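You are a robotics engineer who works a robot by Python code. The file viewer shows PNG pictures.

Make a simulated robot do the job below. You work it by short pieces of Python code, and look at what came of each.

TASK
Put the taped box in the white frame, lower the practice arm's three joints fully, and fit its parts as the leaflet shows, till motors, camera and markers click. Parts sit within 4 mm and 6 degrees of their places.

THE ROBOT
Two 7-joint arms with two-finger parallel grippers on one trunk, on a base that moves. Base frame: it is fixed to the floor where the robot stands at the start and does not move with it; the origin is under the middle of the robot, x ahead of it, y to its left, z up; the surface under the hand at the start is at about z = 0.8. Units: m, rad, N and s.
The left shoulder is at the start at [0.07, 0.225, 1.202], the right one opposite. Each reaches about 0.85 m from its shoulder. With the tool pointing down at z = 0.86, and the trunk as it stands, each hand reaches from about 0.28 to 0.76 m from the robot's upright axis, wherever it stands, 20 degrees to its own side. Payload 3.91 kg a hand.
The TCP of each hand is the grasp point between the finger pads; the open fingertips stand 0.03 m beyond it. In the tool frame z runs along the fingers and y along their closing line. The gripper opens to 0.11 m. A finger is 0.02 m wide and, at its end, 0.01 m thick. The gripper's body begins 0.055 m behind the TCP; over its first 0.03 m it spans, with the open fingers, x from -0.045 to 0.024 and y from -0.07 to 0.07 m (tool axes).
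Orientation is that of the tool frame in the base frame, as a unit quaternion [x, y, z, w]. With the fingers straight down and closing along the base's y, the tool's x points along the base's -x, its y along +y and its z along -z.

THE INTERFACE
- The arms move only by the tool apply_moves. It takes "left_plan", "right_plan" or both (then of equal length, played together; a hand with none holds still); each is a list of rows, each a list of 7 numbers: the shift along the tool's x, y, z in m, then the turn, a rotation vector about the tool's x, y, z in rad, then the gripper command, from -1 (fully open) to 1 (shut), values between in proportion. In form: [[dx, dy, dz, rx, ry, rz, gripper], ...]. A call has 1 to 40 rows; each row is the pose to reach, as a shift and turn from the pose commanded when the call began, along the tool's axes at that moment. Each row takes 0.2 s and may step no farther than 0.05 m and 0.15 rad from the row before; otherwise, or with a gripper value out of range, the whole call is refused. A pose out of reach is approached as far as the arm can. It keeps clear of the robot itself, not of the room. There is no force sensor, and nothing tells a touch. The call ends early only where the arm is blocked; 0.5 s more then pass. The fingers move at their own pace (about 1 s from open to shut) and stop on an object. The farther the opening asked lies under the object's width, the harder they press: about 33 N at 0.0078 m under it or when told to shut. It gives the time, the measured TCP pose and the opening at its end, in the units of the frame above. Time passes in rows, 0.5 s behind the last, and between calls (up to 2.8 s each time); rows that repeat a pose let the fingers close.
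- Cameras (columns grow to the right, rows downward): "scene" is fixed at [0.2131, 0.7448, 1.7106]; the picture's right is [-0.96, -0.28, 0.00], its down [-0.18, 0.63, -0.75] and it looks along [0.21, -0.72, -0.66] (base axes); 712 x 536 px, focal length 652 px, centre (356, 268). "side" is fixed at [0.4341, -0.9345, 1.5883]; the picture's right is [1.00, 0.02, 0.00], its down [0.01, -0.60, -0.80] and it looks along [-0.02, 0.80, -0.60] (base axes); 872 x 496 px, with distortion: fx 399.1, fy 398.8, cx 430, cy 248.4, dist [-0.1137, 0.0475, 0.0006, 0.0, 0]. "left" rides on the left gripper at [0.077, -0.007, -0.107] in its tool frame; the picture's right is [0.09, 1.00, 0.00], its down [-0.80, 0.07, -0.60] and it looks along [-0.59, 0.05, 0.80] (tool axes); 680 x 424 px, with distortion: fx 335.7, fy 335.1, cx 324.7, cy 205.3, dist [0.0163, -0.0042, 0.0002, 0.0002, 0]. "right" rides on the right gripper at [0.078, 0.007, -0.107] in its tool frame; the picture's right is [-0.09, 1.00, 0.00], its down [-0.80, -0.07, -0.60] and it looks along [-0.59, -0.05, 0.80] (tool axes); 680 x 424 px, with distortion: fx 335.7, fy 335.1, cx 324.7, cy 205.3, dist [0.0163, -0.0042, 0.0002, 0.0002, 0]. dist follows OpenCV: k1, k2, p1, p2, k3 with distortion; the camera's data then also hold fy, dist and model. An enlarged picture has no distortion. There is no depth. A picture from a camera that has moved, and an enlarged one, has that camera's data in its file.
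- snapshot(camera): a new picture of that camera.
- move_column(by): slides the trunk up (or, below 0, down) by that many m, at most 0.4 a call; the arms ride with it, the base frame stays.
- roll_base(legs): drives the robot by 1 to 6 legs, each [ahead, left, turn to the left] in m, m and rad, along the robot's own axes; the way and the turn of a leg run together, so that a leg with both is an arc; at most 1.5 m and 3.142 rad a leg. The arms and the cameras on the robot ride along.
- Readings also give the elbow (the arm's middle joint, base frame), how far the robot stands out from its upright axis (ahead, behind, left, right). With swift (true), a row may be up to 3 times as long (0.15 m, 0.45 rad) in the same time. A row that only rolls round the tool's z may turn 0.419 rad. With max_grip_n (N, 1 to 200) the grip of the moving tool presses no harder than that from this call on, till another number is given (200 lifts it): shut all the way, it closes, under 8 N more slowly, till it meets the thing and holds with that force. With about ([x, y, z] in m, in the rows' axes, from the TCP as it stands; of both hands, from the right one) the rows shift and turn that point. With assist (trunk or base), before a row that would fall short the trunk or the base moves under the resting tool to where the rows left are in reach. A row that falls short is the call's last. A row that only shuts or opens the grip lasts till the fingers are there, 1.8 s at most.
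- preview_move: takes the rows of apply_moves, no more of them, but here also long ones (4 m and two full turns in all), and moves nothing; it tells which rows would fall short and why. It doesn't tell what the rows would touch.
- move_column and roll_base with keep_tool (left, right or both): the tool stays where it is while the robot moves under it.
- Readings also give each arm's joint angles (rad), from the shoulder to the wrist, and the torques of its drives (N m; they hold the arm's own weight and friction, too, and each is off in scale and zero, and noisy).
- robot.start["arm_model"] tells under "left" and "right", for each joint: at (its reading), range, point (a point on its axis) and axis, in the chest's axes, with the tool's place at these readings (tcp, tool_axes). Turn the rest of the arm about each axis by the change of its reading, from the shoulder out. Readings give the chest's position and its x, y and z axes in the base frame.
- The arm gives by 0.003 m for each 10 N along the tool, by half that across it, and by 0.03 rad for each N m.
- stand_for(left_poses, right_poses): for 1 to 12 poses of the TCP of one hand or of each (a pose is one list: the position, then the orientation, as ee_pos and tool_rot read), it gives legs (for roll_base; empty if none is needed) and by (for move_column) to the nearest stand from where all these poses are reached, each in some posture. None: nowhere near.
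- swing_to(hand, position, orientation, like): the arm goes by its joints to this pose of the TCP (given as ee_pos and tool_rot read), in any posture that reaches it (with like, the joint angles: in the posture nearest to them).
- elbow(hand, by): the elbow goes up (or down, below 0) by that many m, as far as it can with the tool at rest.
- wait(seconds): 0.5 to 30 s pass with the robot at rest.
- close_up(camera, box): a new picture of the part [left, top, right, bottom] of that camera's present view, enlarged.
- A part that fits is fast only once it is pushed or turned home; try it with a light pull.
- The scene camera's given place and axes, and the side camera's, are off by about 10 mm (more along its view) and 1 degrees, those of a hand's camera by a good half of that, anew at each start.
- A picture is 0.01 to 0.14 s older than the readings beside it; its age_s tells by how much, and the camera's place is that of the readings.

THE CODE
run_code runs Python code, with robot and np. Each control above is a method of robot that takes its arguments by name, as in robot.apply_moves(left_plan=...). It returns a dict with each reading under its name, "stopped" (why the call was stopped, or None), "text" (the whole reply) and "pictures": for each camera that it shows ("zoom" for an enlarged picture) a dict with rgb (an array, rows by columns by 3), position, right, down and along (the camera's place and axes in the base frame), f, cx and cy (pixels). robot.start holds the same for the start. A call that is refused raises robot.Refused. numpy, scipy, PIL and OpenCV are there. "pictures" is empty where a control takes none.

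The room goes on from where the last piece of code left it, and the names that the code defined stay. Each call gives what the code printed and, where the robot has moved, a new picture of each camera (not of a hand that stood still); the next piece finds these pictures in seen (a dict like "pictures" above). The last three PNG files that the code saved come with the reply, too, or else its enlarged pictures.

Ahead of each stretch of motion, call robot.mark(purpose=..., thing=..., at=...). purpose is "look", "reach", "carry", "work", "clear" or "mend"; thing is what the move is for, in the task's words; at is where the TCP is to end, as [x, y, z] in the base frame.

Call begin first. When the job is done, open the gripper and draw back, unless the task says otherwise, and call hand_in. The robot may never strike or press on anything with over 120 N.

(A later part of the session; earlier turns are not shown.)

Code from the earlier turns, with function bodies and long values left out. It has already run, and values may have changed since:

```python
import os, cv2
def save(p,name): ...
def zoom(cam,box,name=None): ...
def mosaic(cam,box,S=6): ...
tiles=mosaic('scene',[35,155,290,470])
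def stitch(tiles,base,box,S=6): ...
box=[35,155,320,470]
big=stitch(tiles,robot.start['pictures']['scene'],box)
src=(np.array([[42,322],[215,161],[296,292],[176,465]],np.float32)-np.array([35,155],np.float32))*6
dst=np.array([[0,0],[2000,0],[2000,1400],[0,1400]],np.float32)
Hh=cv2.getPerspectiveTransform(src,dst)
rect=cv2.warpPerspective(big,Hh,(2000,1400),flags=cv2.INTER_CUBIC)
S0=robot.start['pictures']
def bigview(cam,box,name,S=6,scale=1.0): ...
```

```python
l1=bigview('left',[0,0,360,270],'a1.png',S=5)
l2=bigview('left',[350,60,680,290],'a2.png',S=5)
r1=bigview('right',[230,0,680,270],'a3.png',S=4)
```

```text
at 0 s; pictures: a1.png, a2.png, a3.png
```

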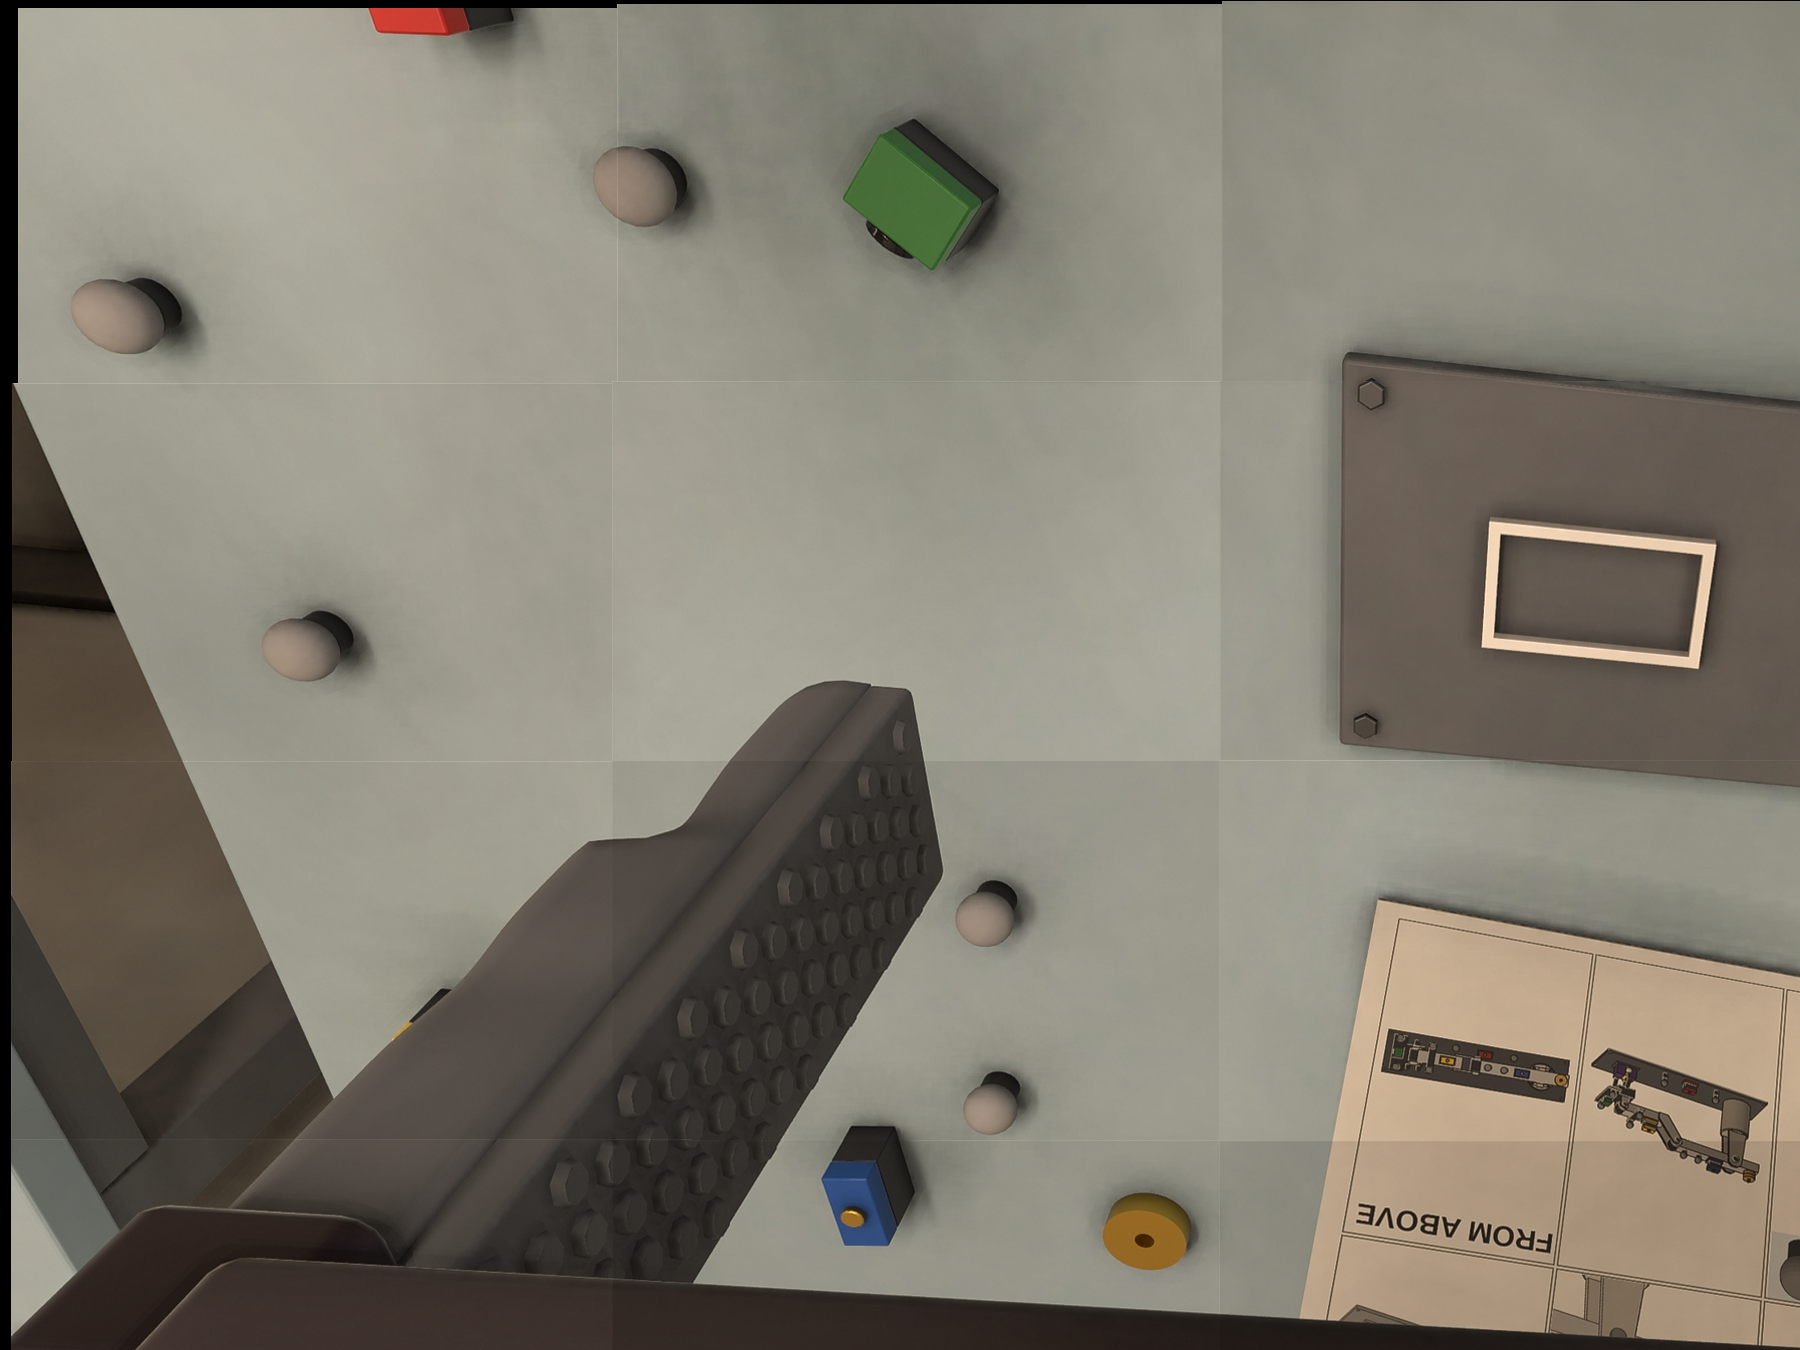

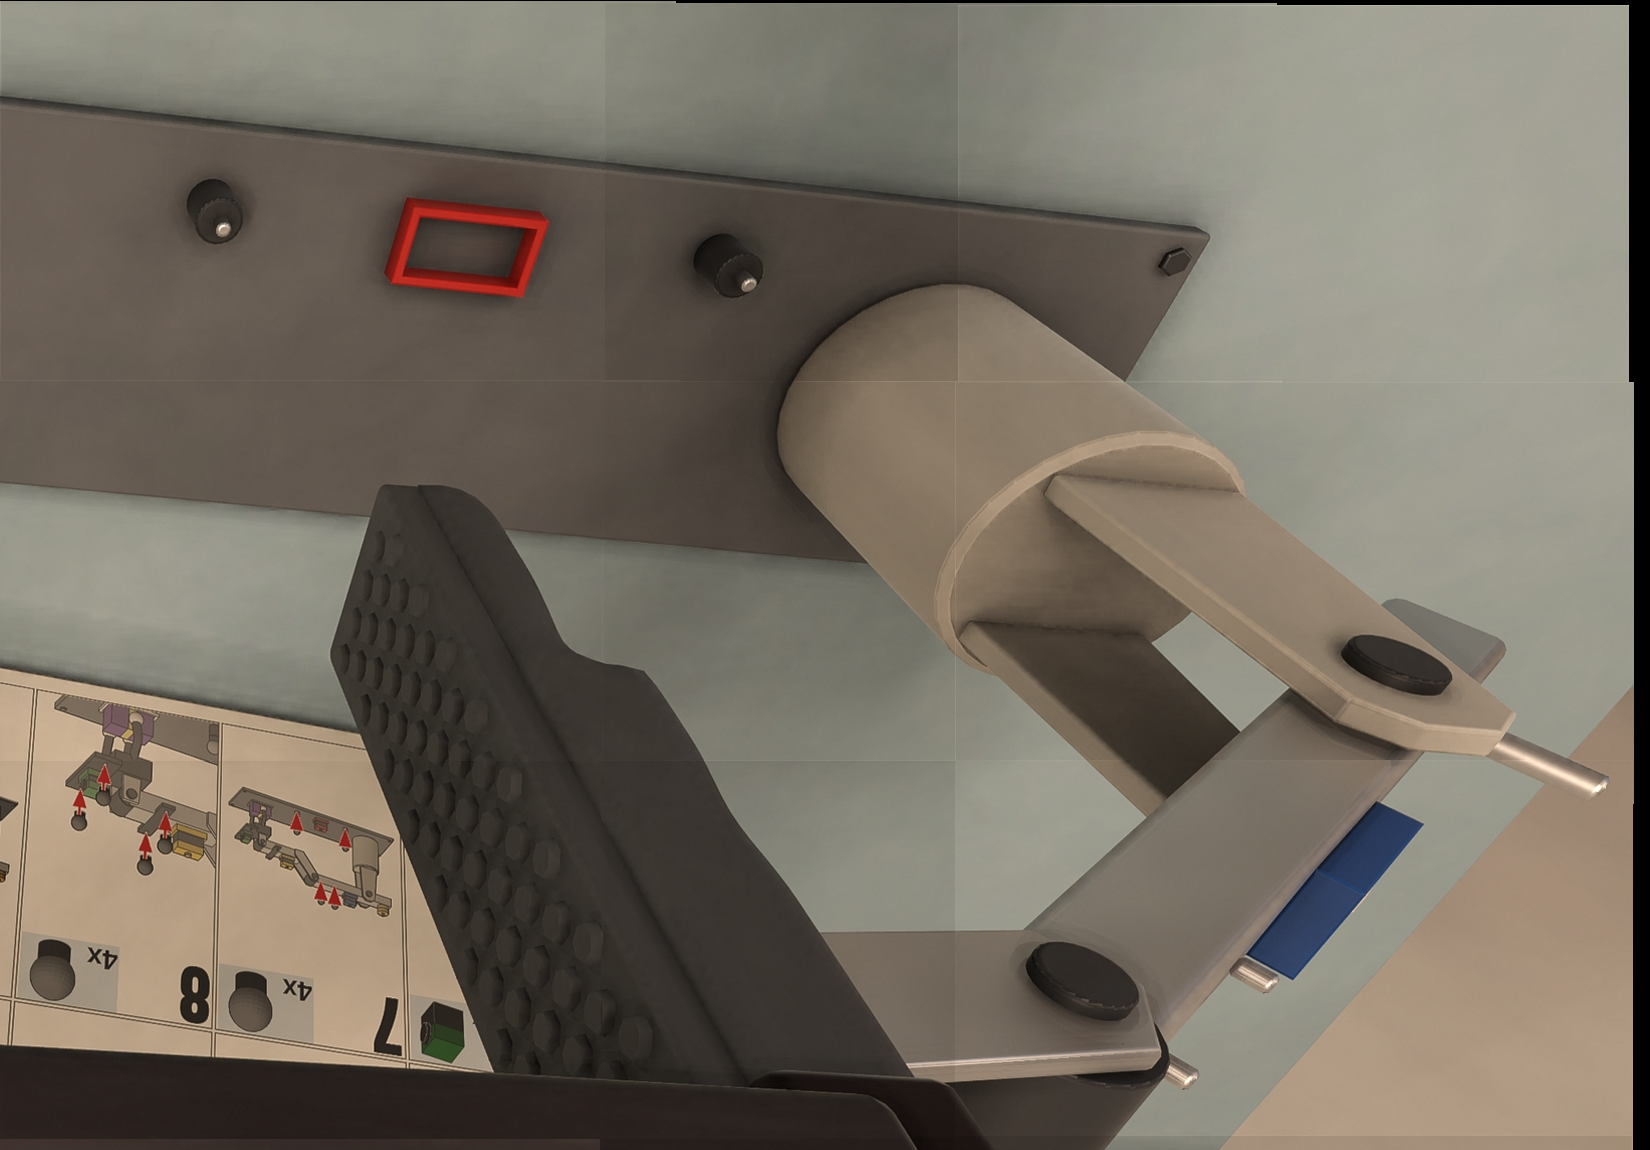

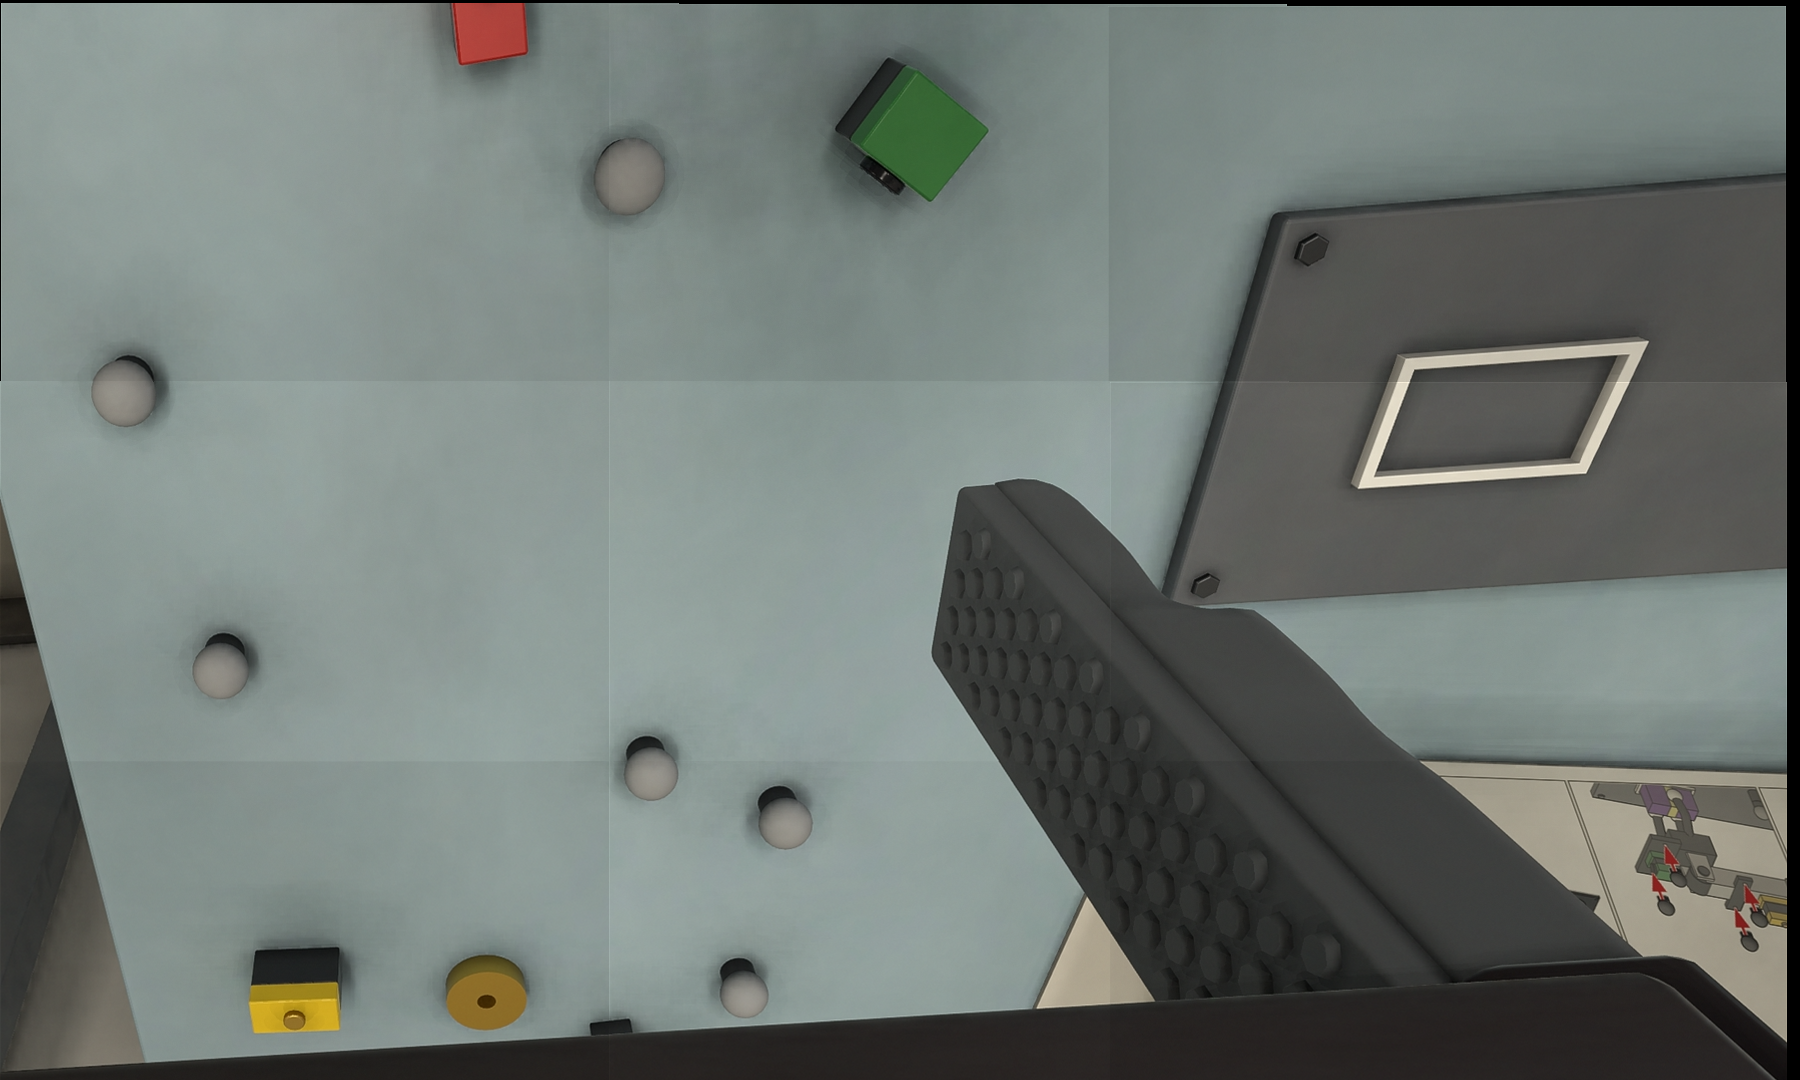

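```python
from scipy.spatial.transform import Rotation as Rot
from scipy.optimize import least_squares
np.set_printoptions(precision=4,suppress=True,linewidth=160)
def camR(p): 
    M=np.stack([p['right'],p['down'],p['along']],1); U,_,Vt=np.linalg.svd(M); return U@Vt
def toolT(r,h):
    return np.array(r[h+'_ee_pos'],float), Rot.from_quat(r[h+'_tool_rot']).as_matrix()
VIEWS={}
def addview(name,cam,p):
    VIEWS[name]=dict(cam=cam,pos=np.array(p['position'],float),R=camR(p),f=p['f'],cx=p['cx'],cy=p['cy'])
for c in ['scene','side','left','right']: addview(c+'0',c,S0[c])
OBS=[]
def ob(view,org,S,d,w=1.0):
    v=VIEWS[view]
    for k,(u,vv) in d.items():
        x=((u+0.5)/S+org[0]-v['cx'])/v['f']; y=((vv+0.5)/S+org[1]-v['cy'])/v['f']
        OBS.append((view,k,x,y,w*v['f']*S/2.0))
CAL={c:np.zeros(6) for c in ['scene','side','left','right']}
def vpose(v,cal=None):
    c=(cal or CAL)[v['cam']]
    return v['pos']+v['R']@c[:3], v['R']@Rot.from_rotvec(c[3:]).as_matrix()
def ray(view,x,y):
    p,R=vpose(VIEWS[view]); d=R@np.array([x,y,1.]); return p,d/np.linalg.norm(d)
def tri(rays):
    A=np.zeros((3,3));b=np.zeros(3)
    for p,d in rays:
        M=np.eye(3)-np.outer(d,d);A+=M;b+=M@p
    return np.linalg.solve(A,b)
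ob('scene0',(240,160),6,dict(mC=(885,131),mB=(1175,150),mA=(1547,195),mD=(1231,445),mE=(1488,1047),mG=(222,387),mF=(472,451),w1=(339,208),kb=(152,223),kr=(1421,348),
  bFR=(606,792),bNR=(969,865),wFR=(679,899),wNR=(821,928),wNL=(749,1111),wFL=(601,1079),pR=(742,1291),rFR=(606,1508),rNR=(703,1531),rNL=(651,1677),rFL=(551,1652),
  g1=(1213,541),g2=(1260,577),g3=(1196,611),g4=(1147,575)))
ob('scene0',(200,270),6,dict(pL=(771,1197),u2=(522,176),u1=(462,427),peg=(186,1373),shc=(516,1054),elc=(729,51)))
ob('side0',(400,65),6,dict(bNR=(122,1348),bFR=(377,1353),bNL=(167,778),bFL=(351,782),wNR=(204,1287),wFR=(298,1288),wFL=(298,1186),wNL=(207,1185),rNR=(160,1008),rFR=(208,1009),rFL=(210,964),rNL=(163,964),pR=(170,1056),pL=(182,877)))
ob('side0',(330,300),6,dict(mA=(110,730),mB=(528,720),mC=(852,683),mD=(413,310),mF=(1041,184),mG=(1282,207),mH=(984,292),w1=(1343,461),w2=(1431,112),kb=(1448,286),kr=(248,361),ky=(1356,634),g3=(419,94),g4=(460,119),g1=(413,160),g2=(372,133)))
ob('left0',(0,0),5,dict(mD=(636,186),mF=(985,918),mG=(990,1108),w2=(1144,1240),kb=(852,1218),bNR=(1371,394),bFR=(1365,726),wNR=(1490,521),wNL=(1716,544),wFL=(1699,668),wFR=(1482,647),mB=(117,316),mC=(301,650)))
ob('left0',(350,60),5,dict(pR=(223,229),pL=(748,284),bNL=(1177,262),rNR=(413,206),rNL=(548,219),rFL=(523,297),rFR=(391,282),shc=(1398,660),elc=(1083,978),peg=(1600,787),u1=(1270,985),u2=(1190,1079)))
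ob('right0',(230,0),4,dict(mD=(629,176),mB=(123,393),mC=(220,670),mH=(651,773),mF=(785,822),mG=(744,994),w1=(486,1001),ky=(294,1020),bNR=(1313,249),bFR=(1207,585),wNR=(1405,358),wNL=(1649,341),wFL=(1586,473),wFR=(1359,488)))
def init_pts():
    names=sorted({o[1] for o in OBS}); P={}
    for n in names:
        rs=[ray(o[0],o[2],o[3]) for o in OBS if o[1]==n]
        if len(rs)>=2: P[n]=tri(rs)
    return P
P=init_pts()
for n,p in P.items():
    e=[]
    for o in OBS:
        if o[1]==n:
            c,d=ray(o[0],o[2],o[3]); e.append(round(1000*np.linalg.norm(np.cross(p-c,d)),1))
    print(n,p,e)
```

```text
bFR [ 0.497  -0.1192  0.8435] [np.float64(6.4), np.float64(11.8), np.float64(1.9), np.float64(10.7)]
bNL [0.3949 0.3863 0.8517] [np.float64(4.9), np.float64(4.9)]
bNR [ 0.3808 -0.1183  0.8451] [np.float64(7.8), np.float64(11.7), np.float64(4.3), np.float64(8.7)]
elc [0.4207 0.1785 1.163 ] [np.float64(1.9), np.float64(1.9)]
g1 [ 0.3373 -0.2808  0.8645] [np.float64(8.6), np.float64(8.6)]
g2 [ 0.3191 -0.2664  0.8644] [np.float64(9.0), np.float64(9.0)]
g3 [ 0.3364 -0.2442  0.8639] [np.float64(8.9), np.float64(8.9)]
g4 [ 0.355  -0.2579  0.864 ] [np.float64(8.2), np.float64(8.2)]
kb [ 0.7376 -0.336   0.867 ] [np.float64(9.7), np.float64(4.8), np.float64(12.1)]
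kr [ 0.2857 -0.3894  0.8777] [np.float64(10.1), np.float64(10.1)]
ky [ 0.6824 -0.4658  0.8384] [np.float64(1.6), np.float64(1.6)]
mA [ 0.2565 -0.5209  0.8605] [np.float64(11.6), np.float64(11.6)]
mB [ 0.3917 -0.4967  0.8496] [np.float64(20.6), np.float64(13.9), np.float64(10.7), np.float64(13.6)]
mC [ 0.4996 -0.482   0.848 ] [np.float64(19.1), np.float64(12.8), np.float64(9.4), np.float64(14.5)]
mD [ 0.3399 -0.3309  0.8508] [np.float64(15.3), np.float64(13.8), np.float64(9.6), np.float64(9.8)]
mF [ 0.5901 -0.2629  0.8461] [np.float64(11.3), np.float64(12.0), np.float64(4.9), np.float64(12.5)]
mG [ 0.6865 -0.2731  0.8451] [np.float64(12.0), np.float64(11.1), np.float64(5.8), np.float64(13.3)]
mH [ 0.5752 -0.3021  0.8145] [np.float64(1.7), np.float64(1.7)]
pL [0.4055 0.2506 0.8589] [np.float64(8.3), np.float64(7.9), np.float64(5.8)]
pR [0.4018 0.0733 0.8638] [np.float64(7.2), np.float64(6.7), np.float64(0.7)]
peg [0.4563 0.4185 1.0316] [np.float64(2.3), np.float64(2.3)]
rFL [0.4219 0.1847 0.8443] [np.float64(7.9), np.float64(7.4), np.float64(3.8)]
rFR [0.4208 0.1388 0.8458] [np.float64(7.5), np.float64(7.5), np.float64(3.1)]
rNL [0.3953 0.1846 0.844 ] [np.float64(8.4), np.float64(7.5), np.float64(4.1)]
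rNR [0.3946 0.1389 0.8462] [np.float64(8.3), np.float64(7.5), np.float64(3.4)]
shc [0.421  0.338  1.0346] [np.float64(2.8), np.float64(2.8)]
u1 [0.4524 0.2597 1.1247] [np.float64(0.8), np.float64(0.8)]
u2 [0.4511 0.2199 1.1566] [np.float64(2.4), np.float64(2.4)]
w1 [ 0.6859 -0.3914  0.8443] [np.float64(11.7), np.float64(10.2), np.float64(17.3)]
w2 [ 0.7705 -0.2169  0.8298] [np.float64(5.2), np.float64(5.2)]
wFL [ 0.4632 -0.0037  0.8455] [np.float64(3.8), np.float64(10.8), np.float64(1.2), np.float64(9.4)]
wFR [ 0.4617 -0.079   0.8463] [np.float64(5.4), np.float64(11.3), np.float64(1.2), np.float64(9.6)]
wNL [ 0.4186 -0.0036  0.846 ] [np.float64(4.6), np.float64(10.5), np.float64(2.0), np.float64(8.9)]
wNR [ 0.4174 -0.0789  0.8465] [np.float64(6.3), np.float64(11.5), np.float64(2.5), np.float64(9.0)]
at 0 s; pictures: none, as the robot has not moved
```

```python
# nominal camera mounts in tool frames
MOUNT={}
for h in ['left','right']:
    p,R=toolT(robot.start,h); v=VIEWS[h+'0']
    MOUNT[h]=(R.T@(v['pos']-p),R.T@v['R']); print(h,MOUNT[h])
TOOLOBS=[]  # (cam, point in tool frame, x, y, w)
def tob(cam,org,S,pt,uv,w):
    v=VIEWS[cam+'0']
    TOOLOBS.append((cam,np.array(pt),((uv[0]+.5)/S+org[0]-v['cx'])/v['f'],((uv[1]+.5)/S+org[1]-v['cy'])/v['f'],w))
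def proj_tool(cam,pt,cal=None):
    c=(cal or CAL)[cam]; p,R=MOUNT[cam]
    q=(R@Rot.from_rotvec(c[3:]).as_matrix()).T@(pt-p-R@c[:3]); return q[:2]/q[2]
for pt in [(0.01,-0.055,0.03),(-0.01,-0.055,0.03)]:
    x=proj_tool('left',np.array(pt)); print(pt,(x*335.7+[324.7,205.3])*5)
for pt in [(0.01,0.055,0.03),(-0.01,0.055,0.03)]:
    x=proj_tool('left',np.array(pt)); print(pt,(x*335.7+[324.7,205.3]-[350,60])*5)
    x=proj_tool('right',np.array(pt)); print(pt,(x*335.7+[324.7,205.3]-[230,0])*4)
PRI={'scene':[.008,.008,.012,.013,.013,.013],'side':[.008,.008,.012,.013,.013,.013],'left':[.004,.004,.006,.007,.007,.007],'right':[.004,.004,.006,.007,.007,.007]}
CAMS=['scene','side','left','right']
SAMEZ=[['mA','mB','mC','mD','mE','mF','mG','mH'],['bFR','bNR','bNL','bFL'],['wFR','wNR','wNL','wFL'],['rFR','rNR','rNL','rFL'],['pR','pL'],['w1','w2'],['kb','kr','ky'],['g1','g2','g3','g4']]
def ba(verbose=True):
    global P
    cnt={}
    for o in OBS: cnt[o[1]]=cnt.get(o[1],0)+1
    grp={n for g in SAMEZ for n in g}
    names=[n for n in sorted(cnt) if cnt[n]>=2 or n in grp]
    P0=init_pts()
    for n in names:
        if n not in P0:
            o=[o for o in OBS if o[1]==n][0]; c,d=ray(o[0],o[2],o[3]); P0[n]=c+d*(0.84-c[2])/d[2]
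    idx={n:i for i,n in enumerate(names)}
    obs=[o for o in OBS if o[1] in idx]
    x0=np.concatenate([CAL[c] for c in CAMS]+[P0[n] for n in names])
    def res(x):
        cal={c:x[6*i:6*i+6] for i,c in enumerate(CAMS)}; X=x[24:].reshape(-1,3)
        vp={k:vpose(v,cal) for k,v in VIEWS.items()}
        r=[]
        for vw,n,a,b,w in obs:
            p,R=vp[vw]; q=R.T@(X[idx[n]]-p); r+= [(q[0]/q[2]-a)*w,(q[1]/q[2]-b)*w]
        for cam,pt,a,b,w in TOOLOBS:
            q=proj_tool(cam,pt,cal); r+=[(q[0]-a)*w,(q[1]-b)*w]
        for c in CAMS: r+=list(cal[c]/PRI[c])
        for g in SAMEZ:
            z=np.array([X[idx[n]][2] for n in g if n in idx])
            if len(z)>1: r+=list((z-z.mean())/0.0002)
        return np.array(r)
    s=least_squares(res,x0,x_scale=0.001,loss='soft_l1',f_scale=2.0)
    for i,c in enumerate(CAMS): CAL[c]=s.x[6*i:6*i+6]
    P={n:s.x[24+3*i:27+3*i] for n,i in idx.items()}
    cov=np.linalg.pinv(s.jac.T@s.jac); sd=np.sqrt(np.diag(cov))
    r=res(s.x)
    if verbose:
        for i,c in enumerate(CAMS): print(c,CAL[c],sd[6*i:6*i+6])
        print('rms',np.sqrt(np.mean(r[:2*len(obs)]**2)))
        for i,o in enumerate(obs):
            if np.hypot(r[2*i],r[2*i+1])>2.5: print('  big',o[0],o[1],r[2*i:2*i+2])
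        if verbose>1:
            for n,i in idx.items(): print(n,P[n],sd[24+3*i:27+3*i])
    return s
s=ba(2)
```

```text
left (array([ 0.0774, -0.008 , -0.1064]), array([[ 0.088 , -0.8014, -0.5917],
       [ 0.9961,  0.0718,  0.0509],
       [ 0.0017, -0.5938,  0.8046]]))
right (array([ 0.0774,  0.0069, -0.1055]), array([[-0.0872, -0.8001, -0.5935],
       [ 0.9962, -0.0695, -0.0527],
       [ 0.0009, -0.5959,  0.8031]]))
(0.01, -0.055, 0.03) [1024.6762  680.2699]
(-0.01, -0.055, 0.03) [1050.651   875.1399]
(0.01, 0.055, 0.03) [499.9398 479.6887]
(0.01, 0.055, 0.03) [873.5311 544.3666]
(-0.01, 0.055, 0.03) [436.987  660.7891]
(-0.01, 0.055, 0.03) [851.2131 700.9691]
scene [ 0.0007  0.005   0.0214 -0.0183 -0.0112  0.0153] [0.0051 0.005  0.0103 0.0025 0.0032 0.0032]
side [-0.0036 -0.0011  0.0019 -0.0078  0.0003  0.0014] [0.0051 0.0046 0.0078 0.0025 0.0036 0.0035]
left [ 0.0055 -0.0006 -0.0089 -0.0005  0.0075  0.0011] [0.0038 0.0029 0.0045 0.0025 0.0035 0.0033]
right [-0.0042  0.0033  0.0066  0.0004 -0.0095 -0.0011] [0.0037 0.0031 0.0044 0.0037 0.0046 0.0035]
rms 0.23162677681493876
bFL [0.5137 0.424  0.8194] [0.0048 0.0083 0.006 ]
bFR [ 0.5057 -0.1113  0.8194] [0.004 0.004 0.006]
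bNL [0.3953 0.4272 0.8194] [0.0043 0.0077 0.006 ]
bNR [ 0.3868 -0.1096  0.8194] [0.0036 0.0038 0.006 ]
elc [0.4231 0.1996 1.158 ] [0.0038 0.0054 0.0041]
g1 [ 0.3395 -0.2624  0.8361] [0.0035 0.0037 0.0059]
g2 [ 0.3212 -0.2481  0.8361] [0.0035 0.0036 0.0059]
g3 [ 0.3386 -0.2259  0.8361] [0.0035 0.0037 0.0059]
g4 [ 0.3574 -0.2396  0.8361] [0.0035 0.0037 0.0059]
kb [ 0.7456 -0.3278  0.8456] [0.0056 0.0043 0.0058]
kr [ 0.2869 -0.3713  0.8456] [0.0035 0.0038 0.0058]
ky [ 0.6761 -0.4752  0.8456] [0.0052 0.0046 0.0058]
mA [ 0.2567 -0.5049  0.8233] [0.0037 0.0044 0.006 ]
mB [ 0.397  -0.4987  0.8233] [0.0038 0.0044 0.006 ]
mC [ 0.5072 -0.4832  0.8233] [0.0042 0.0044 0.006 ]
mD [ 0.3445 -0.3287  0.8233] [0.0035 0.0036 0.006 ]
mE [ 0.2213 -0.0722  0.8233] [0.0036 0.0038 0.006 ]
mF [ 0.6001 -0.2591  0.8232] [0.0045 0.0039 0.006 ]
mG [ 0.6978 -0.2697  0.8233] [0.0052 0.0041 0.006 ]
mH [ 0.5703 -0.3157  0.8233] [0.0044 0.0039 0.006 ]
pL [0.4078 0.2672 0.844 ] [0.004  0.006  0.0058]
pR [0.4049 0.0886 0.844 ] [0.0037 0.0048 0.0058]
peg [0.4549 0.4344 1.0369] [0.0043 0.0073 0.0047]
rFL [0.4248 0.2011 0.8271] [0.0039 0.0056 0.0059]
rFR [0.424  0.1548 0.8271] [0.0039 0.0052 0.0059]
rNL [0.3978 0.2011 0.8271] [0.0039 0.0055 0.0059]
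rNR [0.3974 0.1549 0.8271] [0.0038 0.0052 0.0059]
shc [0.4212 0.3563 1.0358] [0.0041 0.0066 0.0047]
u1 [0.4529 0.2793 1.1237] [0.004  0.006  0.0043]
u2 [0.4521 0.2401 1.1542] [0.004  0.0057 0.0042]
w1 [ 0.6968 -0.3883  0.8189] [0.0053 0.0043 0.0061]
w2 [ 0.7743 -0.2119  0.8189] [0.0058 0.0043 0.0061]
wFL [0.4711 0.0074 0.8221] [0.0039 0.0044 0.006 ]
wFR [ 0.4697 -0.0698  0.8221] [0.0039 0.004  0.006 ]
wNL [0.4255 0.0079 0.8221] [0.0037 0.0044 0.006 ]
wNR [ 0.4243 -0.0694  0.822 ] [0.0037 0.004  0.006 ]
at 0 s; pictures: none, as the robot has not moved
```

```python
def view(cam,box,S=6,base=None):
    """pinhole mosaic of box (undistorted base pixel coords) at scale S; returns image, meta"""
    b=S0[cam]; H,W=b['rgb'].shape[:2]
    x0,y0,x1,y1=box; tw,th=W/S,H/S
    tiles=[]
    nx=max(1,int(np.ceil((x1-x0+4-tw)/(tw*0.9)))+1); ny=max(1,int(np.ceil((y1-y0+4-th)/(th*0.9)))+1)
    xs=[(x0+x1-tw)/2] if nx==1 else np.linspace(x0-2,x1+2-tw,nx)
    ys=[(y0+y1-th)/2] if ny==1 else np.linspace(y0-2,y1+2-th,ny)
    for y in ys:
        for x in xs:
            bx=np.array([[x,y],[x+tw,y+th]])
            if 'dist' in b:
                cxy=bx.mean(0); n=(cxy-[b['cx'],b['cy']])/b['f']; r2=n@n; k=1+b['dist'][0]*r2+b['dist'][1]*r2*r2
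                cd=n*k*b['f']+[b['cx'],b['cy']]; bx=bx-cxy+cd
            xx=min(max(bx[0,0],0),W-tw); yy=min(max(bx[0,1],0),H-th)
            tiles.append(zoom(cam,[int(xx),int(yy),int(xx+tw),int(yy+th)]))
    img=stitch(tiles,b,box,S)
    return img,tiles[0]
def grid(img,step=100):
    im=img.copy()
    for x in range(0,im.shape[1],step):
        cv2.line(im,(x,0),(x,6),(255,255,0),1); cv2.putText(im,str(x),(x+2,16),0,0.35,(255,255,0),1)
    for y in range(step,im.shape[0],step):
        cv2.line(im,(0,y),(6,y),(255,255,0),1); cv2.putText(im,str(y),(8,y+4),0,0.35,(255,255,0),1)
    return im
a,_=view('left',[150,125,210,185]); b,_=view('left',[400,145,460,205]); c,_=view('right',[170,135,230,195]); d,_=view('right',[445,112,505,172])
save(np.hstack([grid(np.clip(x*1.5,0,255).astype(np.uint8)) for x in (a,b,c,d)]),'a1.png')
```

```text
at 0 s; pictures: a1.png
```

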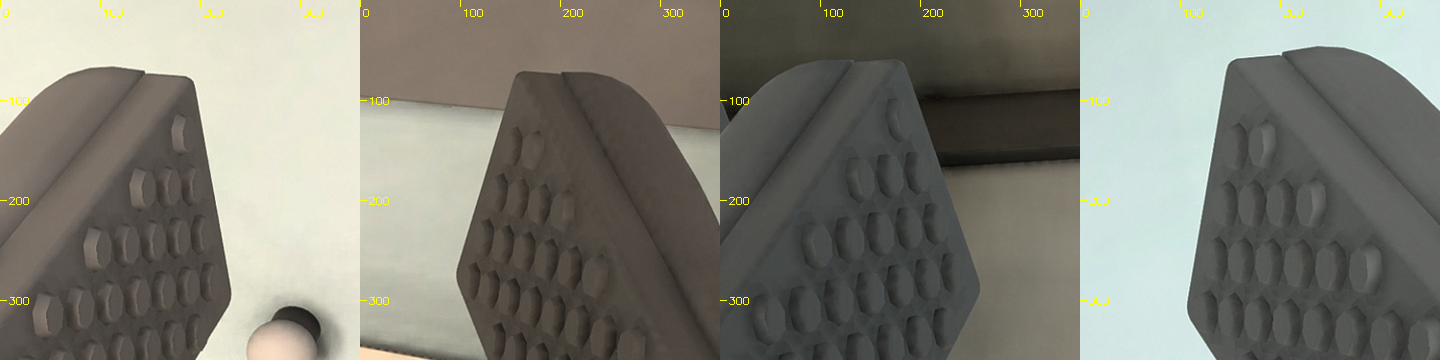

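```python
TOOLOBS.clear()
w=400
tob('left',(150,125),6,(0.01,-0.055,0.03),(194,76),w); tob('left',(150,125),6,(-0.01,-0.055,0.03),(232,297),w)
tob('left',(400,145),6,(0.01,0.055,0.03),(157,71),w); tob('left',(400,145),6,(-0.01,0.055,0.03),(95,277),w)
tob('right',(170,135),6,(0.01,-0.055,0.03),(183,59),w); tob('right',(170,135),6,(-0.01,-0.055,0.03),(261,294),w)
tob('right',(445,112),6,(0.01,0.055,0.03),(149,58),w); tob('right',(445,112),6,(-0.01,0.055,0.03),(106,310),w)
s=ba(2)
for cam,pt,a,b,w in TOOLOBS: print(cam,(proj_tool(cam,pt)-[a,b])*0.16*1000)
def pray(viewn,org,S,uv):
    v=VIEWS[viewn]
    return ray(viewn,((uv[0]+.5)/S+org[0]-v['cx'])/v['f'],((uv[1]+.5)/S+org[1]-v['cy'])/v['f'])
def onz(r,z): return r[0]+r[1]*(z-r[0][2])/r[1][2]
def onplane(r,p0,n): return r[0]+r[1]*((p0-r[0])@n)/(r[1]@n)
```

```text
scene [-0.0066  0.0115  0.0208 -0.0178 -0.0098  0.0178] [0.003  0.0027 0.0049 0.0023 0.0022 0.0022]
side [-0.0005  0.0021  0.0034 -0.0085  0.0022  0.0034] [0.0034 0.0029 0.0041 0.0023 0.0027 0.0027]
left [ 0.0096 -0.     -0.0015 -0.0005  0.0041  0.0027] [0.0004 0.0004 0.0005 0.0022 0.0021 0.002 ]
right [-0.0022  0.0032  0.0128  0.0012 -0.0113  0.0011] [0.0006 0.0005 0.0004 0.0028 0.0035 0.0019]
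rms 0.23603636714549436
bFL [0.5206 0.4278 0.8119] [0.0027 0.0044 0.0028]
bFR [ 0.5111 -0.1089  0.8119] [0.0018 0.001  0.0028]
bNL [0.4017 0.4311 0.8119] [0.002  0.0036 0.0028]
bNR [ 0.3917 -0.1068  0.8119] [0.0013 0.0009 0.0028]
elc [0.4286 0.2034 1.1517] [0.0016 0.0018 0.0013]
g1 [ 0.3437 -0.2602  0.8286] [0.0012 0.0012 0.0027]
g2 [ 0.3254 -0.2458  0.8286] [0.0012 0.0012 0.0027]
g3 [ 0.343  -0.2236  0.8286] [0.0012 0.0012 0.0027]
g4 [ 0.3618 -0.2374  0.8286] [0.0013 0.0012 0.0027]
kb [ 0.7515 -0.3272  0.8382] [0.0029 0.0016 0.0028]
kr [ 0.2906 -0.3693  0.8382] [0.0012 0.0015 0.0027]
ky [ 0.6813 -0.4751  0.8382] [0.0028 0.002  0.0027]
mA [ 0.2599 -0.5035  0.8158] [0.0013 0.0019 0.0029]
mB [ 0.4009 -0.4979  0.8158] [0.0014 0.0018 0.0029]
mC [ 0.5116 -0.4827  0.8158] [0.0019 0.0018 0.0029]
mD [ 0.3486 -0.3268  0.8158] [0.0011 0.001  0.0028]
mE [ 0.2256 -0.0688  0.8158] [0.0012 0.0013 0.0029]
mF [ 0.6055 -0.2577  0.8157] [0.0022 0.0012 0.0029]
mG [ 0.7037 -0.2688  0.8158] [0.0027 0.0014 0.0029]
mH [ 0.5755 -0.3145  0.8158] [0.0022 0.0013 0.0029]
pL [0.4139 0.2712 0.8364] [0.0018 0.0023 0.0027]
pR [0.4104 0.092  0.8364] [0.0016 0.0015 0.0027]
peg [0.4615 0.4388 1.0295] [0.002  0.0031 0.0017]
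rFL [0.4307 0.2048 0.8194] [0.0018 0.002  0.0028]
rFR [0.4298 0.1583 0.8194] [0.0017 0.0018 0.0028]
rNL [0.4036 0.2049 0.8194] [0.0017 0.002  0.0028]
rNR [0.4031 0.1585 0.8194] [0.0016 0.0018 0.0028]
shc [0.4275 0.3605 1.0287] [0.0018 0.0027 0.0018]
u1 [0.4589 0.2832 1.117 ] [0.0018 0.0022 0.0014]
u2 [0.4579 0.2439 1.1477] [0.0017 0.002  0.0013]
w1 [ 0.7023 -0.3878  0.8114] [0.0028 0.0017 0.003 ]
w2 [ 0.7806 -0.2109  0.8114] [0.0031 0.0015 0.003 ]
wFL [0.4767 0.0103 0.8146] [0.0018 0.0012 0.0028]
wFR [ 0.4751 -0.0671  0.8146] [0.0017 0.001  0.0028]
wNL [0.4308 0.011  0.8146] [0.0016 0.0012 0.0028]
wNR [ 0.4294 -0.0666  0.8145] [0.0015 0.001  0.0028]
left [ 0.0632 -0.3875]
left [0.2846 0.4598]
left [-0.0327 -0.3739]
left [-0.2467  0.3449]
right [-0.2057 -0.3776]
right [0.222  0.1039]
right [ 0.0551 -0.2297]
right [-0.0934  0.7212]
at 0 s; pictures: none, as the robot has not moved
```

```python
def vert_len(viewn,org,S,top,uv):
    # z on the vertical line through top that projects closest to uv
    c,d=pray(viewn,org,S,uv); A=np.stack([d,[0,0,-1.]],1); t=np.linalg.lstsq(A,top-c,rcond=None)[0]; return top[2]+t[1]
print('table from green',vert_len('scene0',(240,160),6,P['g3'],(1189,676)),vert_len('side0',(330,300),6,P['g1'],(416,205)))
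ZT=vert_len('scene0',(240,160),6,P['g3'],(1189,676))
bot=[onz(pray('scene0',(240,160),6,uv),ZT) for uv in [(1387,1786),(1504,1751),(1281,1581)]]
print(bot)
for b,uv in zip(bot,[(1403,1702),(1522,1664),(1293,1494)]): print(vert_len('scene0',(240,160),6,b,uv))
zb=vert_len('scene0',(240,160),6,bot[0],(1403,1702))
top=np.array([onz(pray('scene0',(240,160),6,uv),zb) for uv in [(1293,1494),(1411,1461),(1522,1664),(1403,1702)]])
print(top,top.mean(0),[np.linalg.norm(top[i]-top[i-1]) for i in range(4)])
dl=(top[2]-top[1])+(top[3]-top[0]); print('long axis deg',np.degrees(np.arctan2(dl[1],dl[0])))
inn=np.array([onz(pray('scene0',(240,160),6,uv),P['wFL'][2]) for uv in [(686,910),(806,934),(741,1100),(617,1075)]])
print('white inner',inn.mean(0),[np.linalg.norm(inn[i]-inn[i-1]) for i in range(4)])
print('plate z',vert_len('scene0',(240,160),6,P['wNL'],(748,1122)),vert_len('scene0',(240,160),6,P['rNL'],(650,1698)))
inn=np.array([onz(pray('scene0',(240,160),6,uv),P['rFL'][2]) for uv in [(613,1518),(688,1535),(643,1666),(567,1648)]])
print('red inner',inn.mean(0),[np.linalg.norm(inn[i]-inn[i-1]) for i in range(4)])
zr=vert_len('side0',(330,300),6,onz(pray('side0',(330,300),6,(203,446)),ZT),(194,390)); print('motor top',zr)
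t=np.array([onz(pray('side0',(330,300),6,uv),zr) for uv in [(199,348),(303,346),(301,388),(194,390)]]); print('red',t.mean(0),[np.linalg.norm(t[i]-t[i-1]) for i in range(4)])
# arm plane
AX=(P['bNL']+P['bFL']-P['bNR']-P['bFR']); AX[2]=0; AX/=np.linalg.norm(AX); AN=np.array([AX[1],-AX[0],0]); AC=(P['bNL']+P['bFL']+P['bNR']+P['bFR'])/4
print(AX,AN,AC)
def loc(p): return np.array([(p-AC)@AN,p[1],p[2]])
for n in ['shc','elc','u1','u2','peg','pR','pL']: print(n,loc(P[n]))
for n,uv,off in [('wrist cap',(819,537),-0.029),('elbow cap',(611,1491),-0.029)]:
    print(n,onplane(pray('scene0',(220,30),6,uv),AC+AN*off,AN))
for n,a,b in [('plate top far',(455,103),(431,55)),('plate top near',(997,165),(127,53)),('thumb ball',(1003,262),(183,327))]:
    q=tri([pray('scene0',(220,30),6,a),pray('side0',(400,65),6,b)]); print(n,q,loc(q))
```

```text
table from green 0.7996182836021012 0.8003241074723377
[array([0.2177, 0.1744, 0.7996]), array([0.1903, 0.1565, 0.7996]), array([0.254 , 0.1205, 0.7996])]
0.8380389941202222
0.8390478798069063
0.8386559433778324
[[0.254  0.1201 0.838 ]
 [0.226  0.1018 0.838 ]
 [0.1905 0.1558 0.838 ]
 [0.2175 0.1744 0.838 ]] [0.222 0.138 0.838] [np.float64(0.06544794815828744), np.float64(0.03345587057821513), np.float64(0.0646346361652174), np.float64(0.032816369984535125)]
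long axis deg 123.64507404295047
white inner [ 0.4528 -0.0277  0.8146] [np.float64(0.07030915435463365), np.float64(0.0384371167810949), np.float64(0.06989403568284712), np.float64(0.038121268771019665)]
plate z 0.8099918434990643 0.8096307180981942
red inner [0.4167 0.1817 0.8194] [np.float64(0.041416221637242186), np.float64(0.020696519705076976), np.float64(0.041462580032415944), np.float64(0.02044569744024585)]
motor top 0.8341692202338665
red [ 0.2907 -0.3694  0.8342] [np.float64(0.01911471638789632), np.float64(0.03952826025418734), np.float64(0.019166403881740828), np.float64(0.039992146261156304)]
[0.0182 0.9998 0.    ] [ 0.9998 -0.0182  0.    ] [0.4563 0.1608 0.8119]
shc [-0.0324  0.3605  1.0287]
elc [-0.0284  0.2034  1.1517]
u1 [0.0004 0.2832 1.117 ]
u2 [0.0001 0.2439 1.1477]
peg [0.0002 0.4388 1.0295]
pR [-0.0446  0.092   0.8364]
pL [-0.0444  0.2712  0.8364]
wrist cap [0.4253 0.0515 1.283 ]
elbow cap [0.428  0.2035 1.1518]
plate top far [0.5107 0.02   1.3537] [0.057  0.02   1.3537]
plate top near [0.3965 0.023  1.3536] [-0.0573  0.023   1.3536]
thumb ball [ 0.419  -0.0761  1.2844] [-0.033  -0.0761  1.2844]
at 0 s; pictures: none, as the robot has not moved
```

```python
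import time
AM=robot.start['arm_model']
def fk(h,q,chest=np.array([0.0028,-0.0031,1.2005]),yaw=0.0):
    m=AM[h]; R=np.eye(3); t=np.zeros(3); pts=[]; axs=[]
    for i in range(7):
        a=np.array(m['axis'][i]); a=a/np.linalg.norm(a); p=np.array(m['point'][i])
        pts.append(R@p+t); axs.append(R@a)
        Ri=Rot.from_rotvec(a*(q[i]-m['at'][i])).as_matrix()
        t=R@(p-Ri@p)+t; R=R@Ri
    Rz=Rot.from_euler('z',yaw).as_matrix()
    T=np.array(m['tool_axes']).T
    return Rz@(R@np.array(m['tcp'])+t)+chest, Rz@R@T, np.array(pts)@Rz.T+chest, np.array(axs)@Rz.T
def ik(h,p,Rt,q0,chest=np.array([0.0028,-0.0031,1.2005]),yaw=0.0,it=60,margin=0.05,center=0.0):
    rg=np.array(AM[h]['range']); q=np.clip(np.array(q0,float),rg[:,0]+margin,rg[:,1]-margin)
    for k in range(it):
        pp,RR,pts,axs=fk(h,q,chest,yaw)
        e=np.concatenate([p-pp,0.3*Rot.from_matrix(Rt@RR.T).as_rotvec()])
        if np.linalg.norm(e)<2e-4 and (center==0 or k>15): break
        J=np.concatenate([np.cross(axs,pp-pts),0.3*axs],1).T
        act=np.ones(7,bool)
        for _ in range(3):
            Ja=J*act; Jp=Ja.T@np.linalg.inv(Ja@Ja.T+1e-4*np.eye(6))
            dq=Jp@e
            if center:
                u=(q-rg.mean(1))/((rg[:,1]-rg[:,0])/2); dq+=(np.eye(7)-Jp@Ja)@(-center*u**5*act)
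            bad=((q+dq<rg[:,0]+margin)&(q<=rg[:,0]+margin+1e-6))|((q+dq>rg[:,1]-margin)&(q>=rg[:,1]-margin-1e-6))
            if not (bad&act).any(): break
            act&=~bad
        dq*=min(1,0.3/np.abs(dq).max()); q=np.clip(q+dq,rg[:,0]+margin,rg[:,1]-margin)
    return q,np.linalg.norm(e)
R0=np.diag([-1.,1,-1])
def ori(yaw=0,tilt=0):
    """yaw (deg) about z from the standard down pose; tilt (deg) leans the fingers outward, about the closing line"""
    return Rot.from_euler('z',yaw,degrees=True).as_matrix()@Rot.from_euler('y',-tilt,degrees=True).as_matrix()@R0
print(ori(0,30))
LAST=dict(robot.start)
CMD={h:toolT(robot.start,h) for h in ['left','right']}
GRIP={'left':-1.0,'right':-1.0}
def gcmd(width): return float(np.clip(1-2*width/0.11,-1,1))
def rows_from(h,poses,grips):
    p0,Rc=CMD[h]
    return [[*map(float,Rc.T@(p-p0)),*map(float,Rot.from_matrix(Rc.T@R).as_rotvec()),float(g)] for (p,R),g in zip(poses,grips)]
def path(h,wps,step=0.035,rstep=0.11,blend=0.04,ease=True,start=None):
    """wps: list of (pos,R); smooth path with rounded corners"""
    W=[start or CMD[h]]+[(np.array(p,float),R) for p,R in wps]
    pts=[];rots=[]
    for (a,Ra),(b,Rb) in zip(W[:-1],W[1:]):
        rv=Rot.from_matrix(Rb@Ra.T).as_rotvec()
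        n=max(2,int(max(np.linalg.norm(b-a),np.linalg.norm(rv)*step/rstep)/0.001))
        for s in np.arange(n)/n: pts.append(a+(b-a)*s); rots.append(Rot.from_rotvec(rv*s).as_matrix()@Ra)
    pts.append(W[-1][0]); rots.append(W[-1][1]); pts=np.array(pts); N=len(pts)
    k=int(blend/0.001); sm=pts.copy()
    for i in range(N):
        kk=min(k,i,N-1-i); sm[i]=pts[i-kk:i+kk+1].mean(0)
    n=max(1,int(np.ceil(N*0.001/step)))
    if ease and n>2:
        wts=np.ones(n+1); wts[0]=0.6; wts[-1]=0.4; s=np.cumsum(wts)/wts.sum()
    else: s=np.arange(1,n+1)/n
    ii=np.round(s*(N-1)).astype(int)
    return [(sm[i],rots[i]) for i in ii]
def preview(h,poses,g=-1):
    r=robot.preview_move(**{h+'_plan':rows_from(h,poses,[g]*len(poses))}); return r['text']
BOXC=np.array([0.222,0.138,0.838])
pz=path('left',[((0.222,0.138,0.95),ori(33.6)),((0.222,0.138,0.848),ori(33.6))])
print(preview('left',pz))
pz=path('left',[((0.222,0.138,0.95),ori(-56.4)),((0.222,0.138,0.848),ori(-56.4))])
print(preview('left',pz))
```

```text
[[-0.866  0.     0.5  ]
 [ 0.     1.     0.   ]
 [-0.5    0.    -0.866]]
left hand would fall short: row 8, 9, 10, 11, 12, 13, 14, 15 (row 8: joint 4, 5 at its end (1 is at the shoulder); short by 0.007 m and 0.017 rad; another posture of the arm reaches the last pose; with assist the robot looks for a place from which the rows are in reach)
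left hand would fall short: row 6, 7, 8, 9, 10, 11, 12, 13, 14, 15 (row 6: joint 1, 7 at its end (1 is at the shoulder); short by 0.011 m and 0.035 rad; another posture of the arm reaches the last pose; with assist the robot looks for a place from which the rows are in reach)
at 0 s; pictures: scene, side
```

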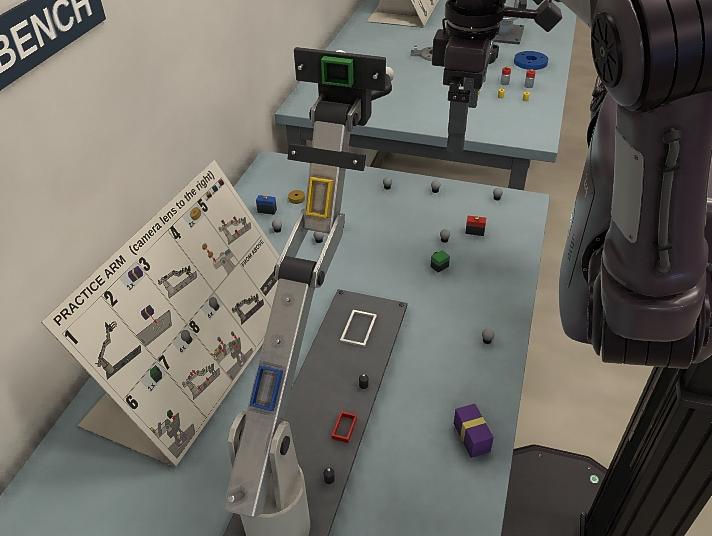

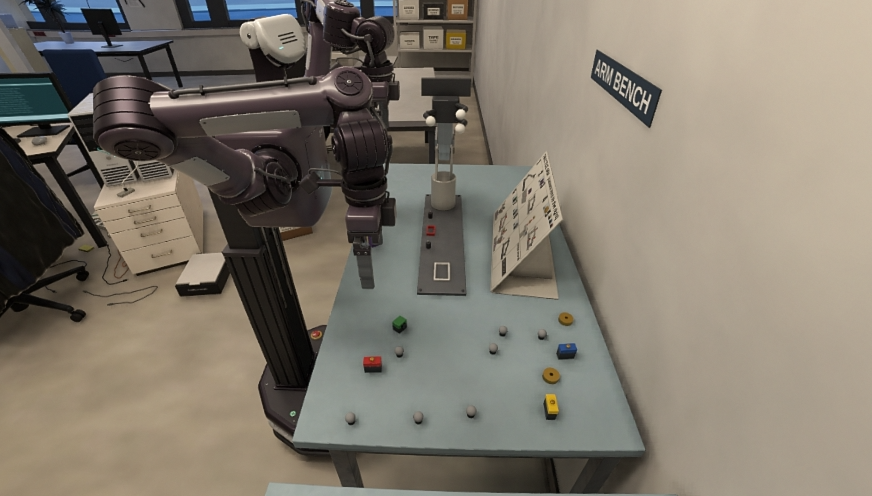

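```python
def projv(viewn,X,org=(0,0),S=1):
    v=VIEWS[viewn]; p,R=vpose(v); q=(np.atleast_2d(X)-p)@R
    return ((q[:,:2]/q[:,2:]*v['f']+[v['cx'],v['cy']])-org)*S-0.5
a,_=view('side',[300,60,420,300],S=4); b,_=view('scene',[420,0,580,160],S=4)
for im,vw,org in [(a,'side0',(300,60)),(b,'scene0',(420,0))]:
    p,R=CMD['right']
    for zz in [0.03,0,-0.055,-0.1,-0.15,-0.2,-0.25]:
        for xx in [-0.05,0,0.05]:
            u=projv(vw,p+R@[xx,0,zz],org,4)[0]; cv2.circle(im,(int(u[0]),int(u[1])),2,(255,255,0),-1)
o=np.zeros((960,480+640,3),np.uint8); o[:,:480]=a; o[:640,480:]=b; save(o,'a1.png')
def undist(cam,uv):
    b=S0[cam]; K=np.array([[b['f'],0,b['cx']],[0,b.get('fy',b['f']),b['cy']],[0,0,1]])
    return cv2.undistortPoints(np.array([[[uv[0]+.5,uv[1]+.5]]],float),K,b.get('dist',np.zeros(5)))[0,0]
def rray(viewn,uv): return ray(viewn,*undist(VIEWS[viewn]['cam'],uv))
print('leaf TR',tri([rray('scene0',(215,161)),rray('side0',(562,219))]),'TL',tri([rray('scene0',(42,322)),rray('side0',(546,152))]))
print('leaf BR',onz(rray('side0',(491,291)),0.8),'BL',onz(rray('scene0',(176,465)),0.8),'foot',onz(rray('side0',(558,298)),0.8))
print('table',onz(rray('side0',(294,441)),0.8),onz(rray('side0',(644,450)),0.8),onz(rray('scene0',(502,535)),0.8))
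```

```text
leaf TR [ 0.7389 -0.1249  1.0622] TL [0.7951 0.2874 1.0589]
leaf BR [ 0.5941 -0.0998  0.8   ] BL [0.6487 0.3058 0.8   ] foot [ 0.7815 -0.1271  0.8   ]
table [ 0.1508 -0.5519  0.8   ] [ 0.8576 -0.5645  0.8   ] [0.1579 0.2843 0.8   ]
at 0 s; pictures: a1.png
```

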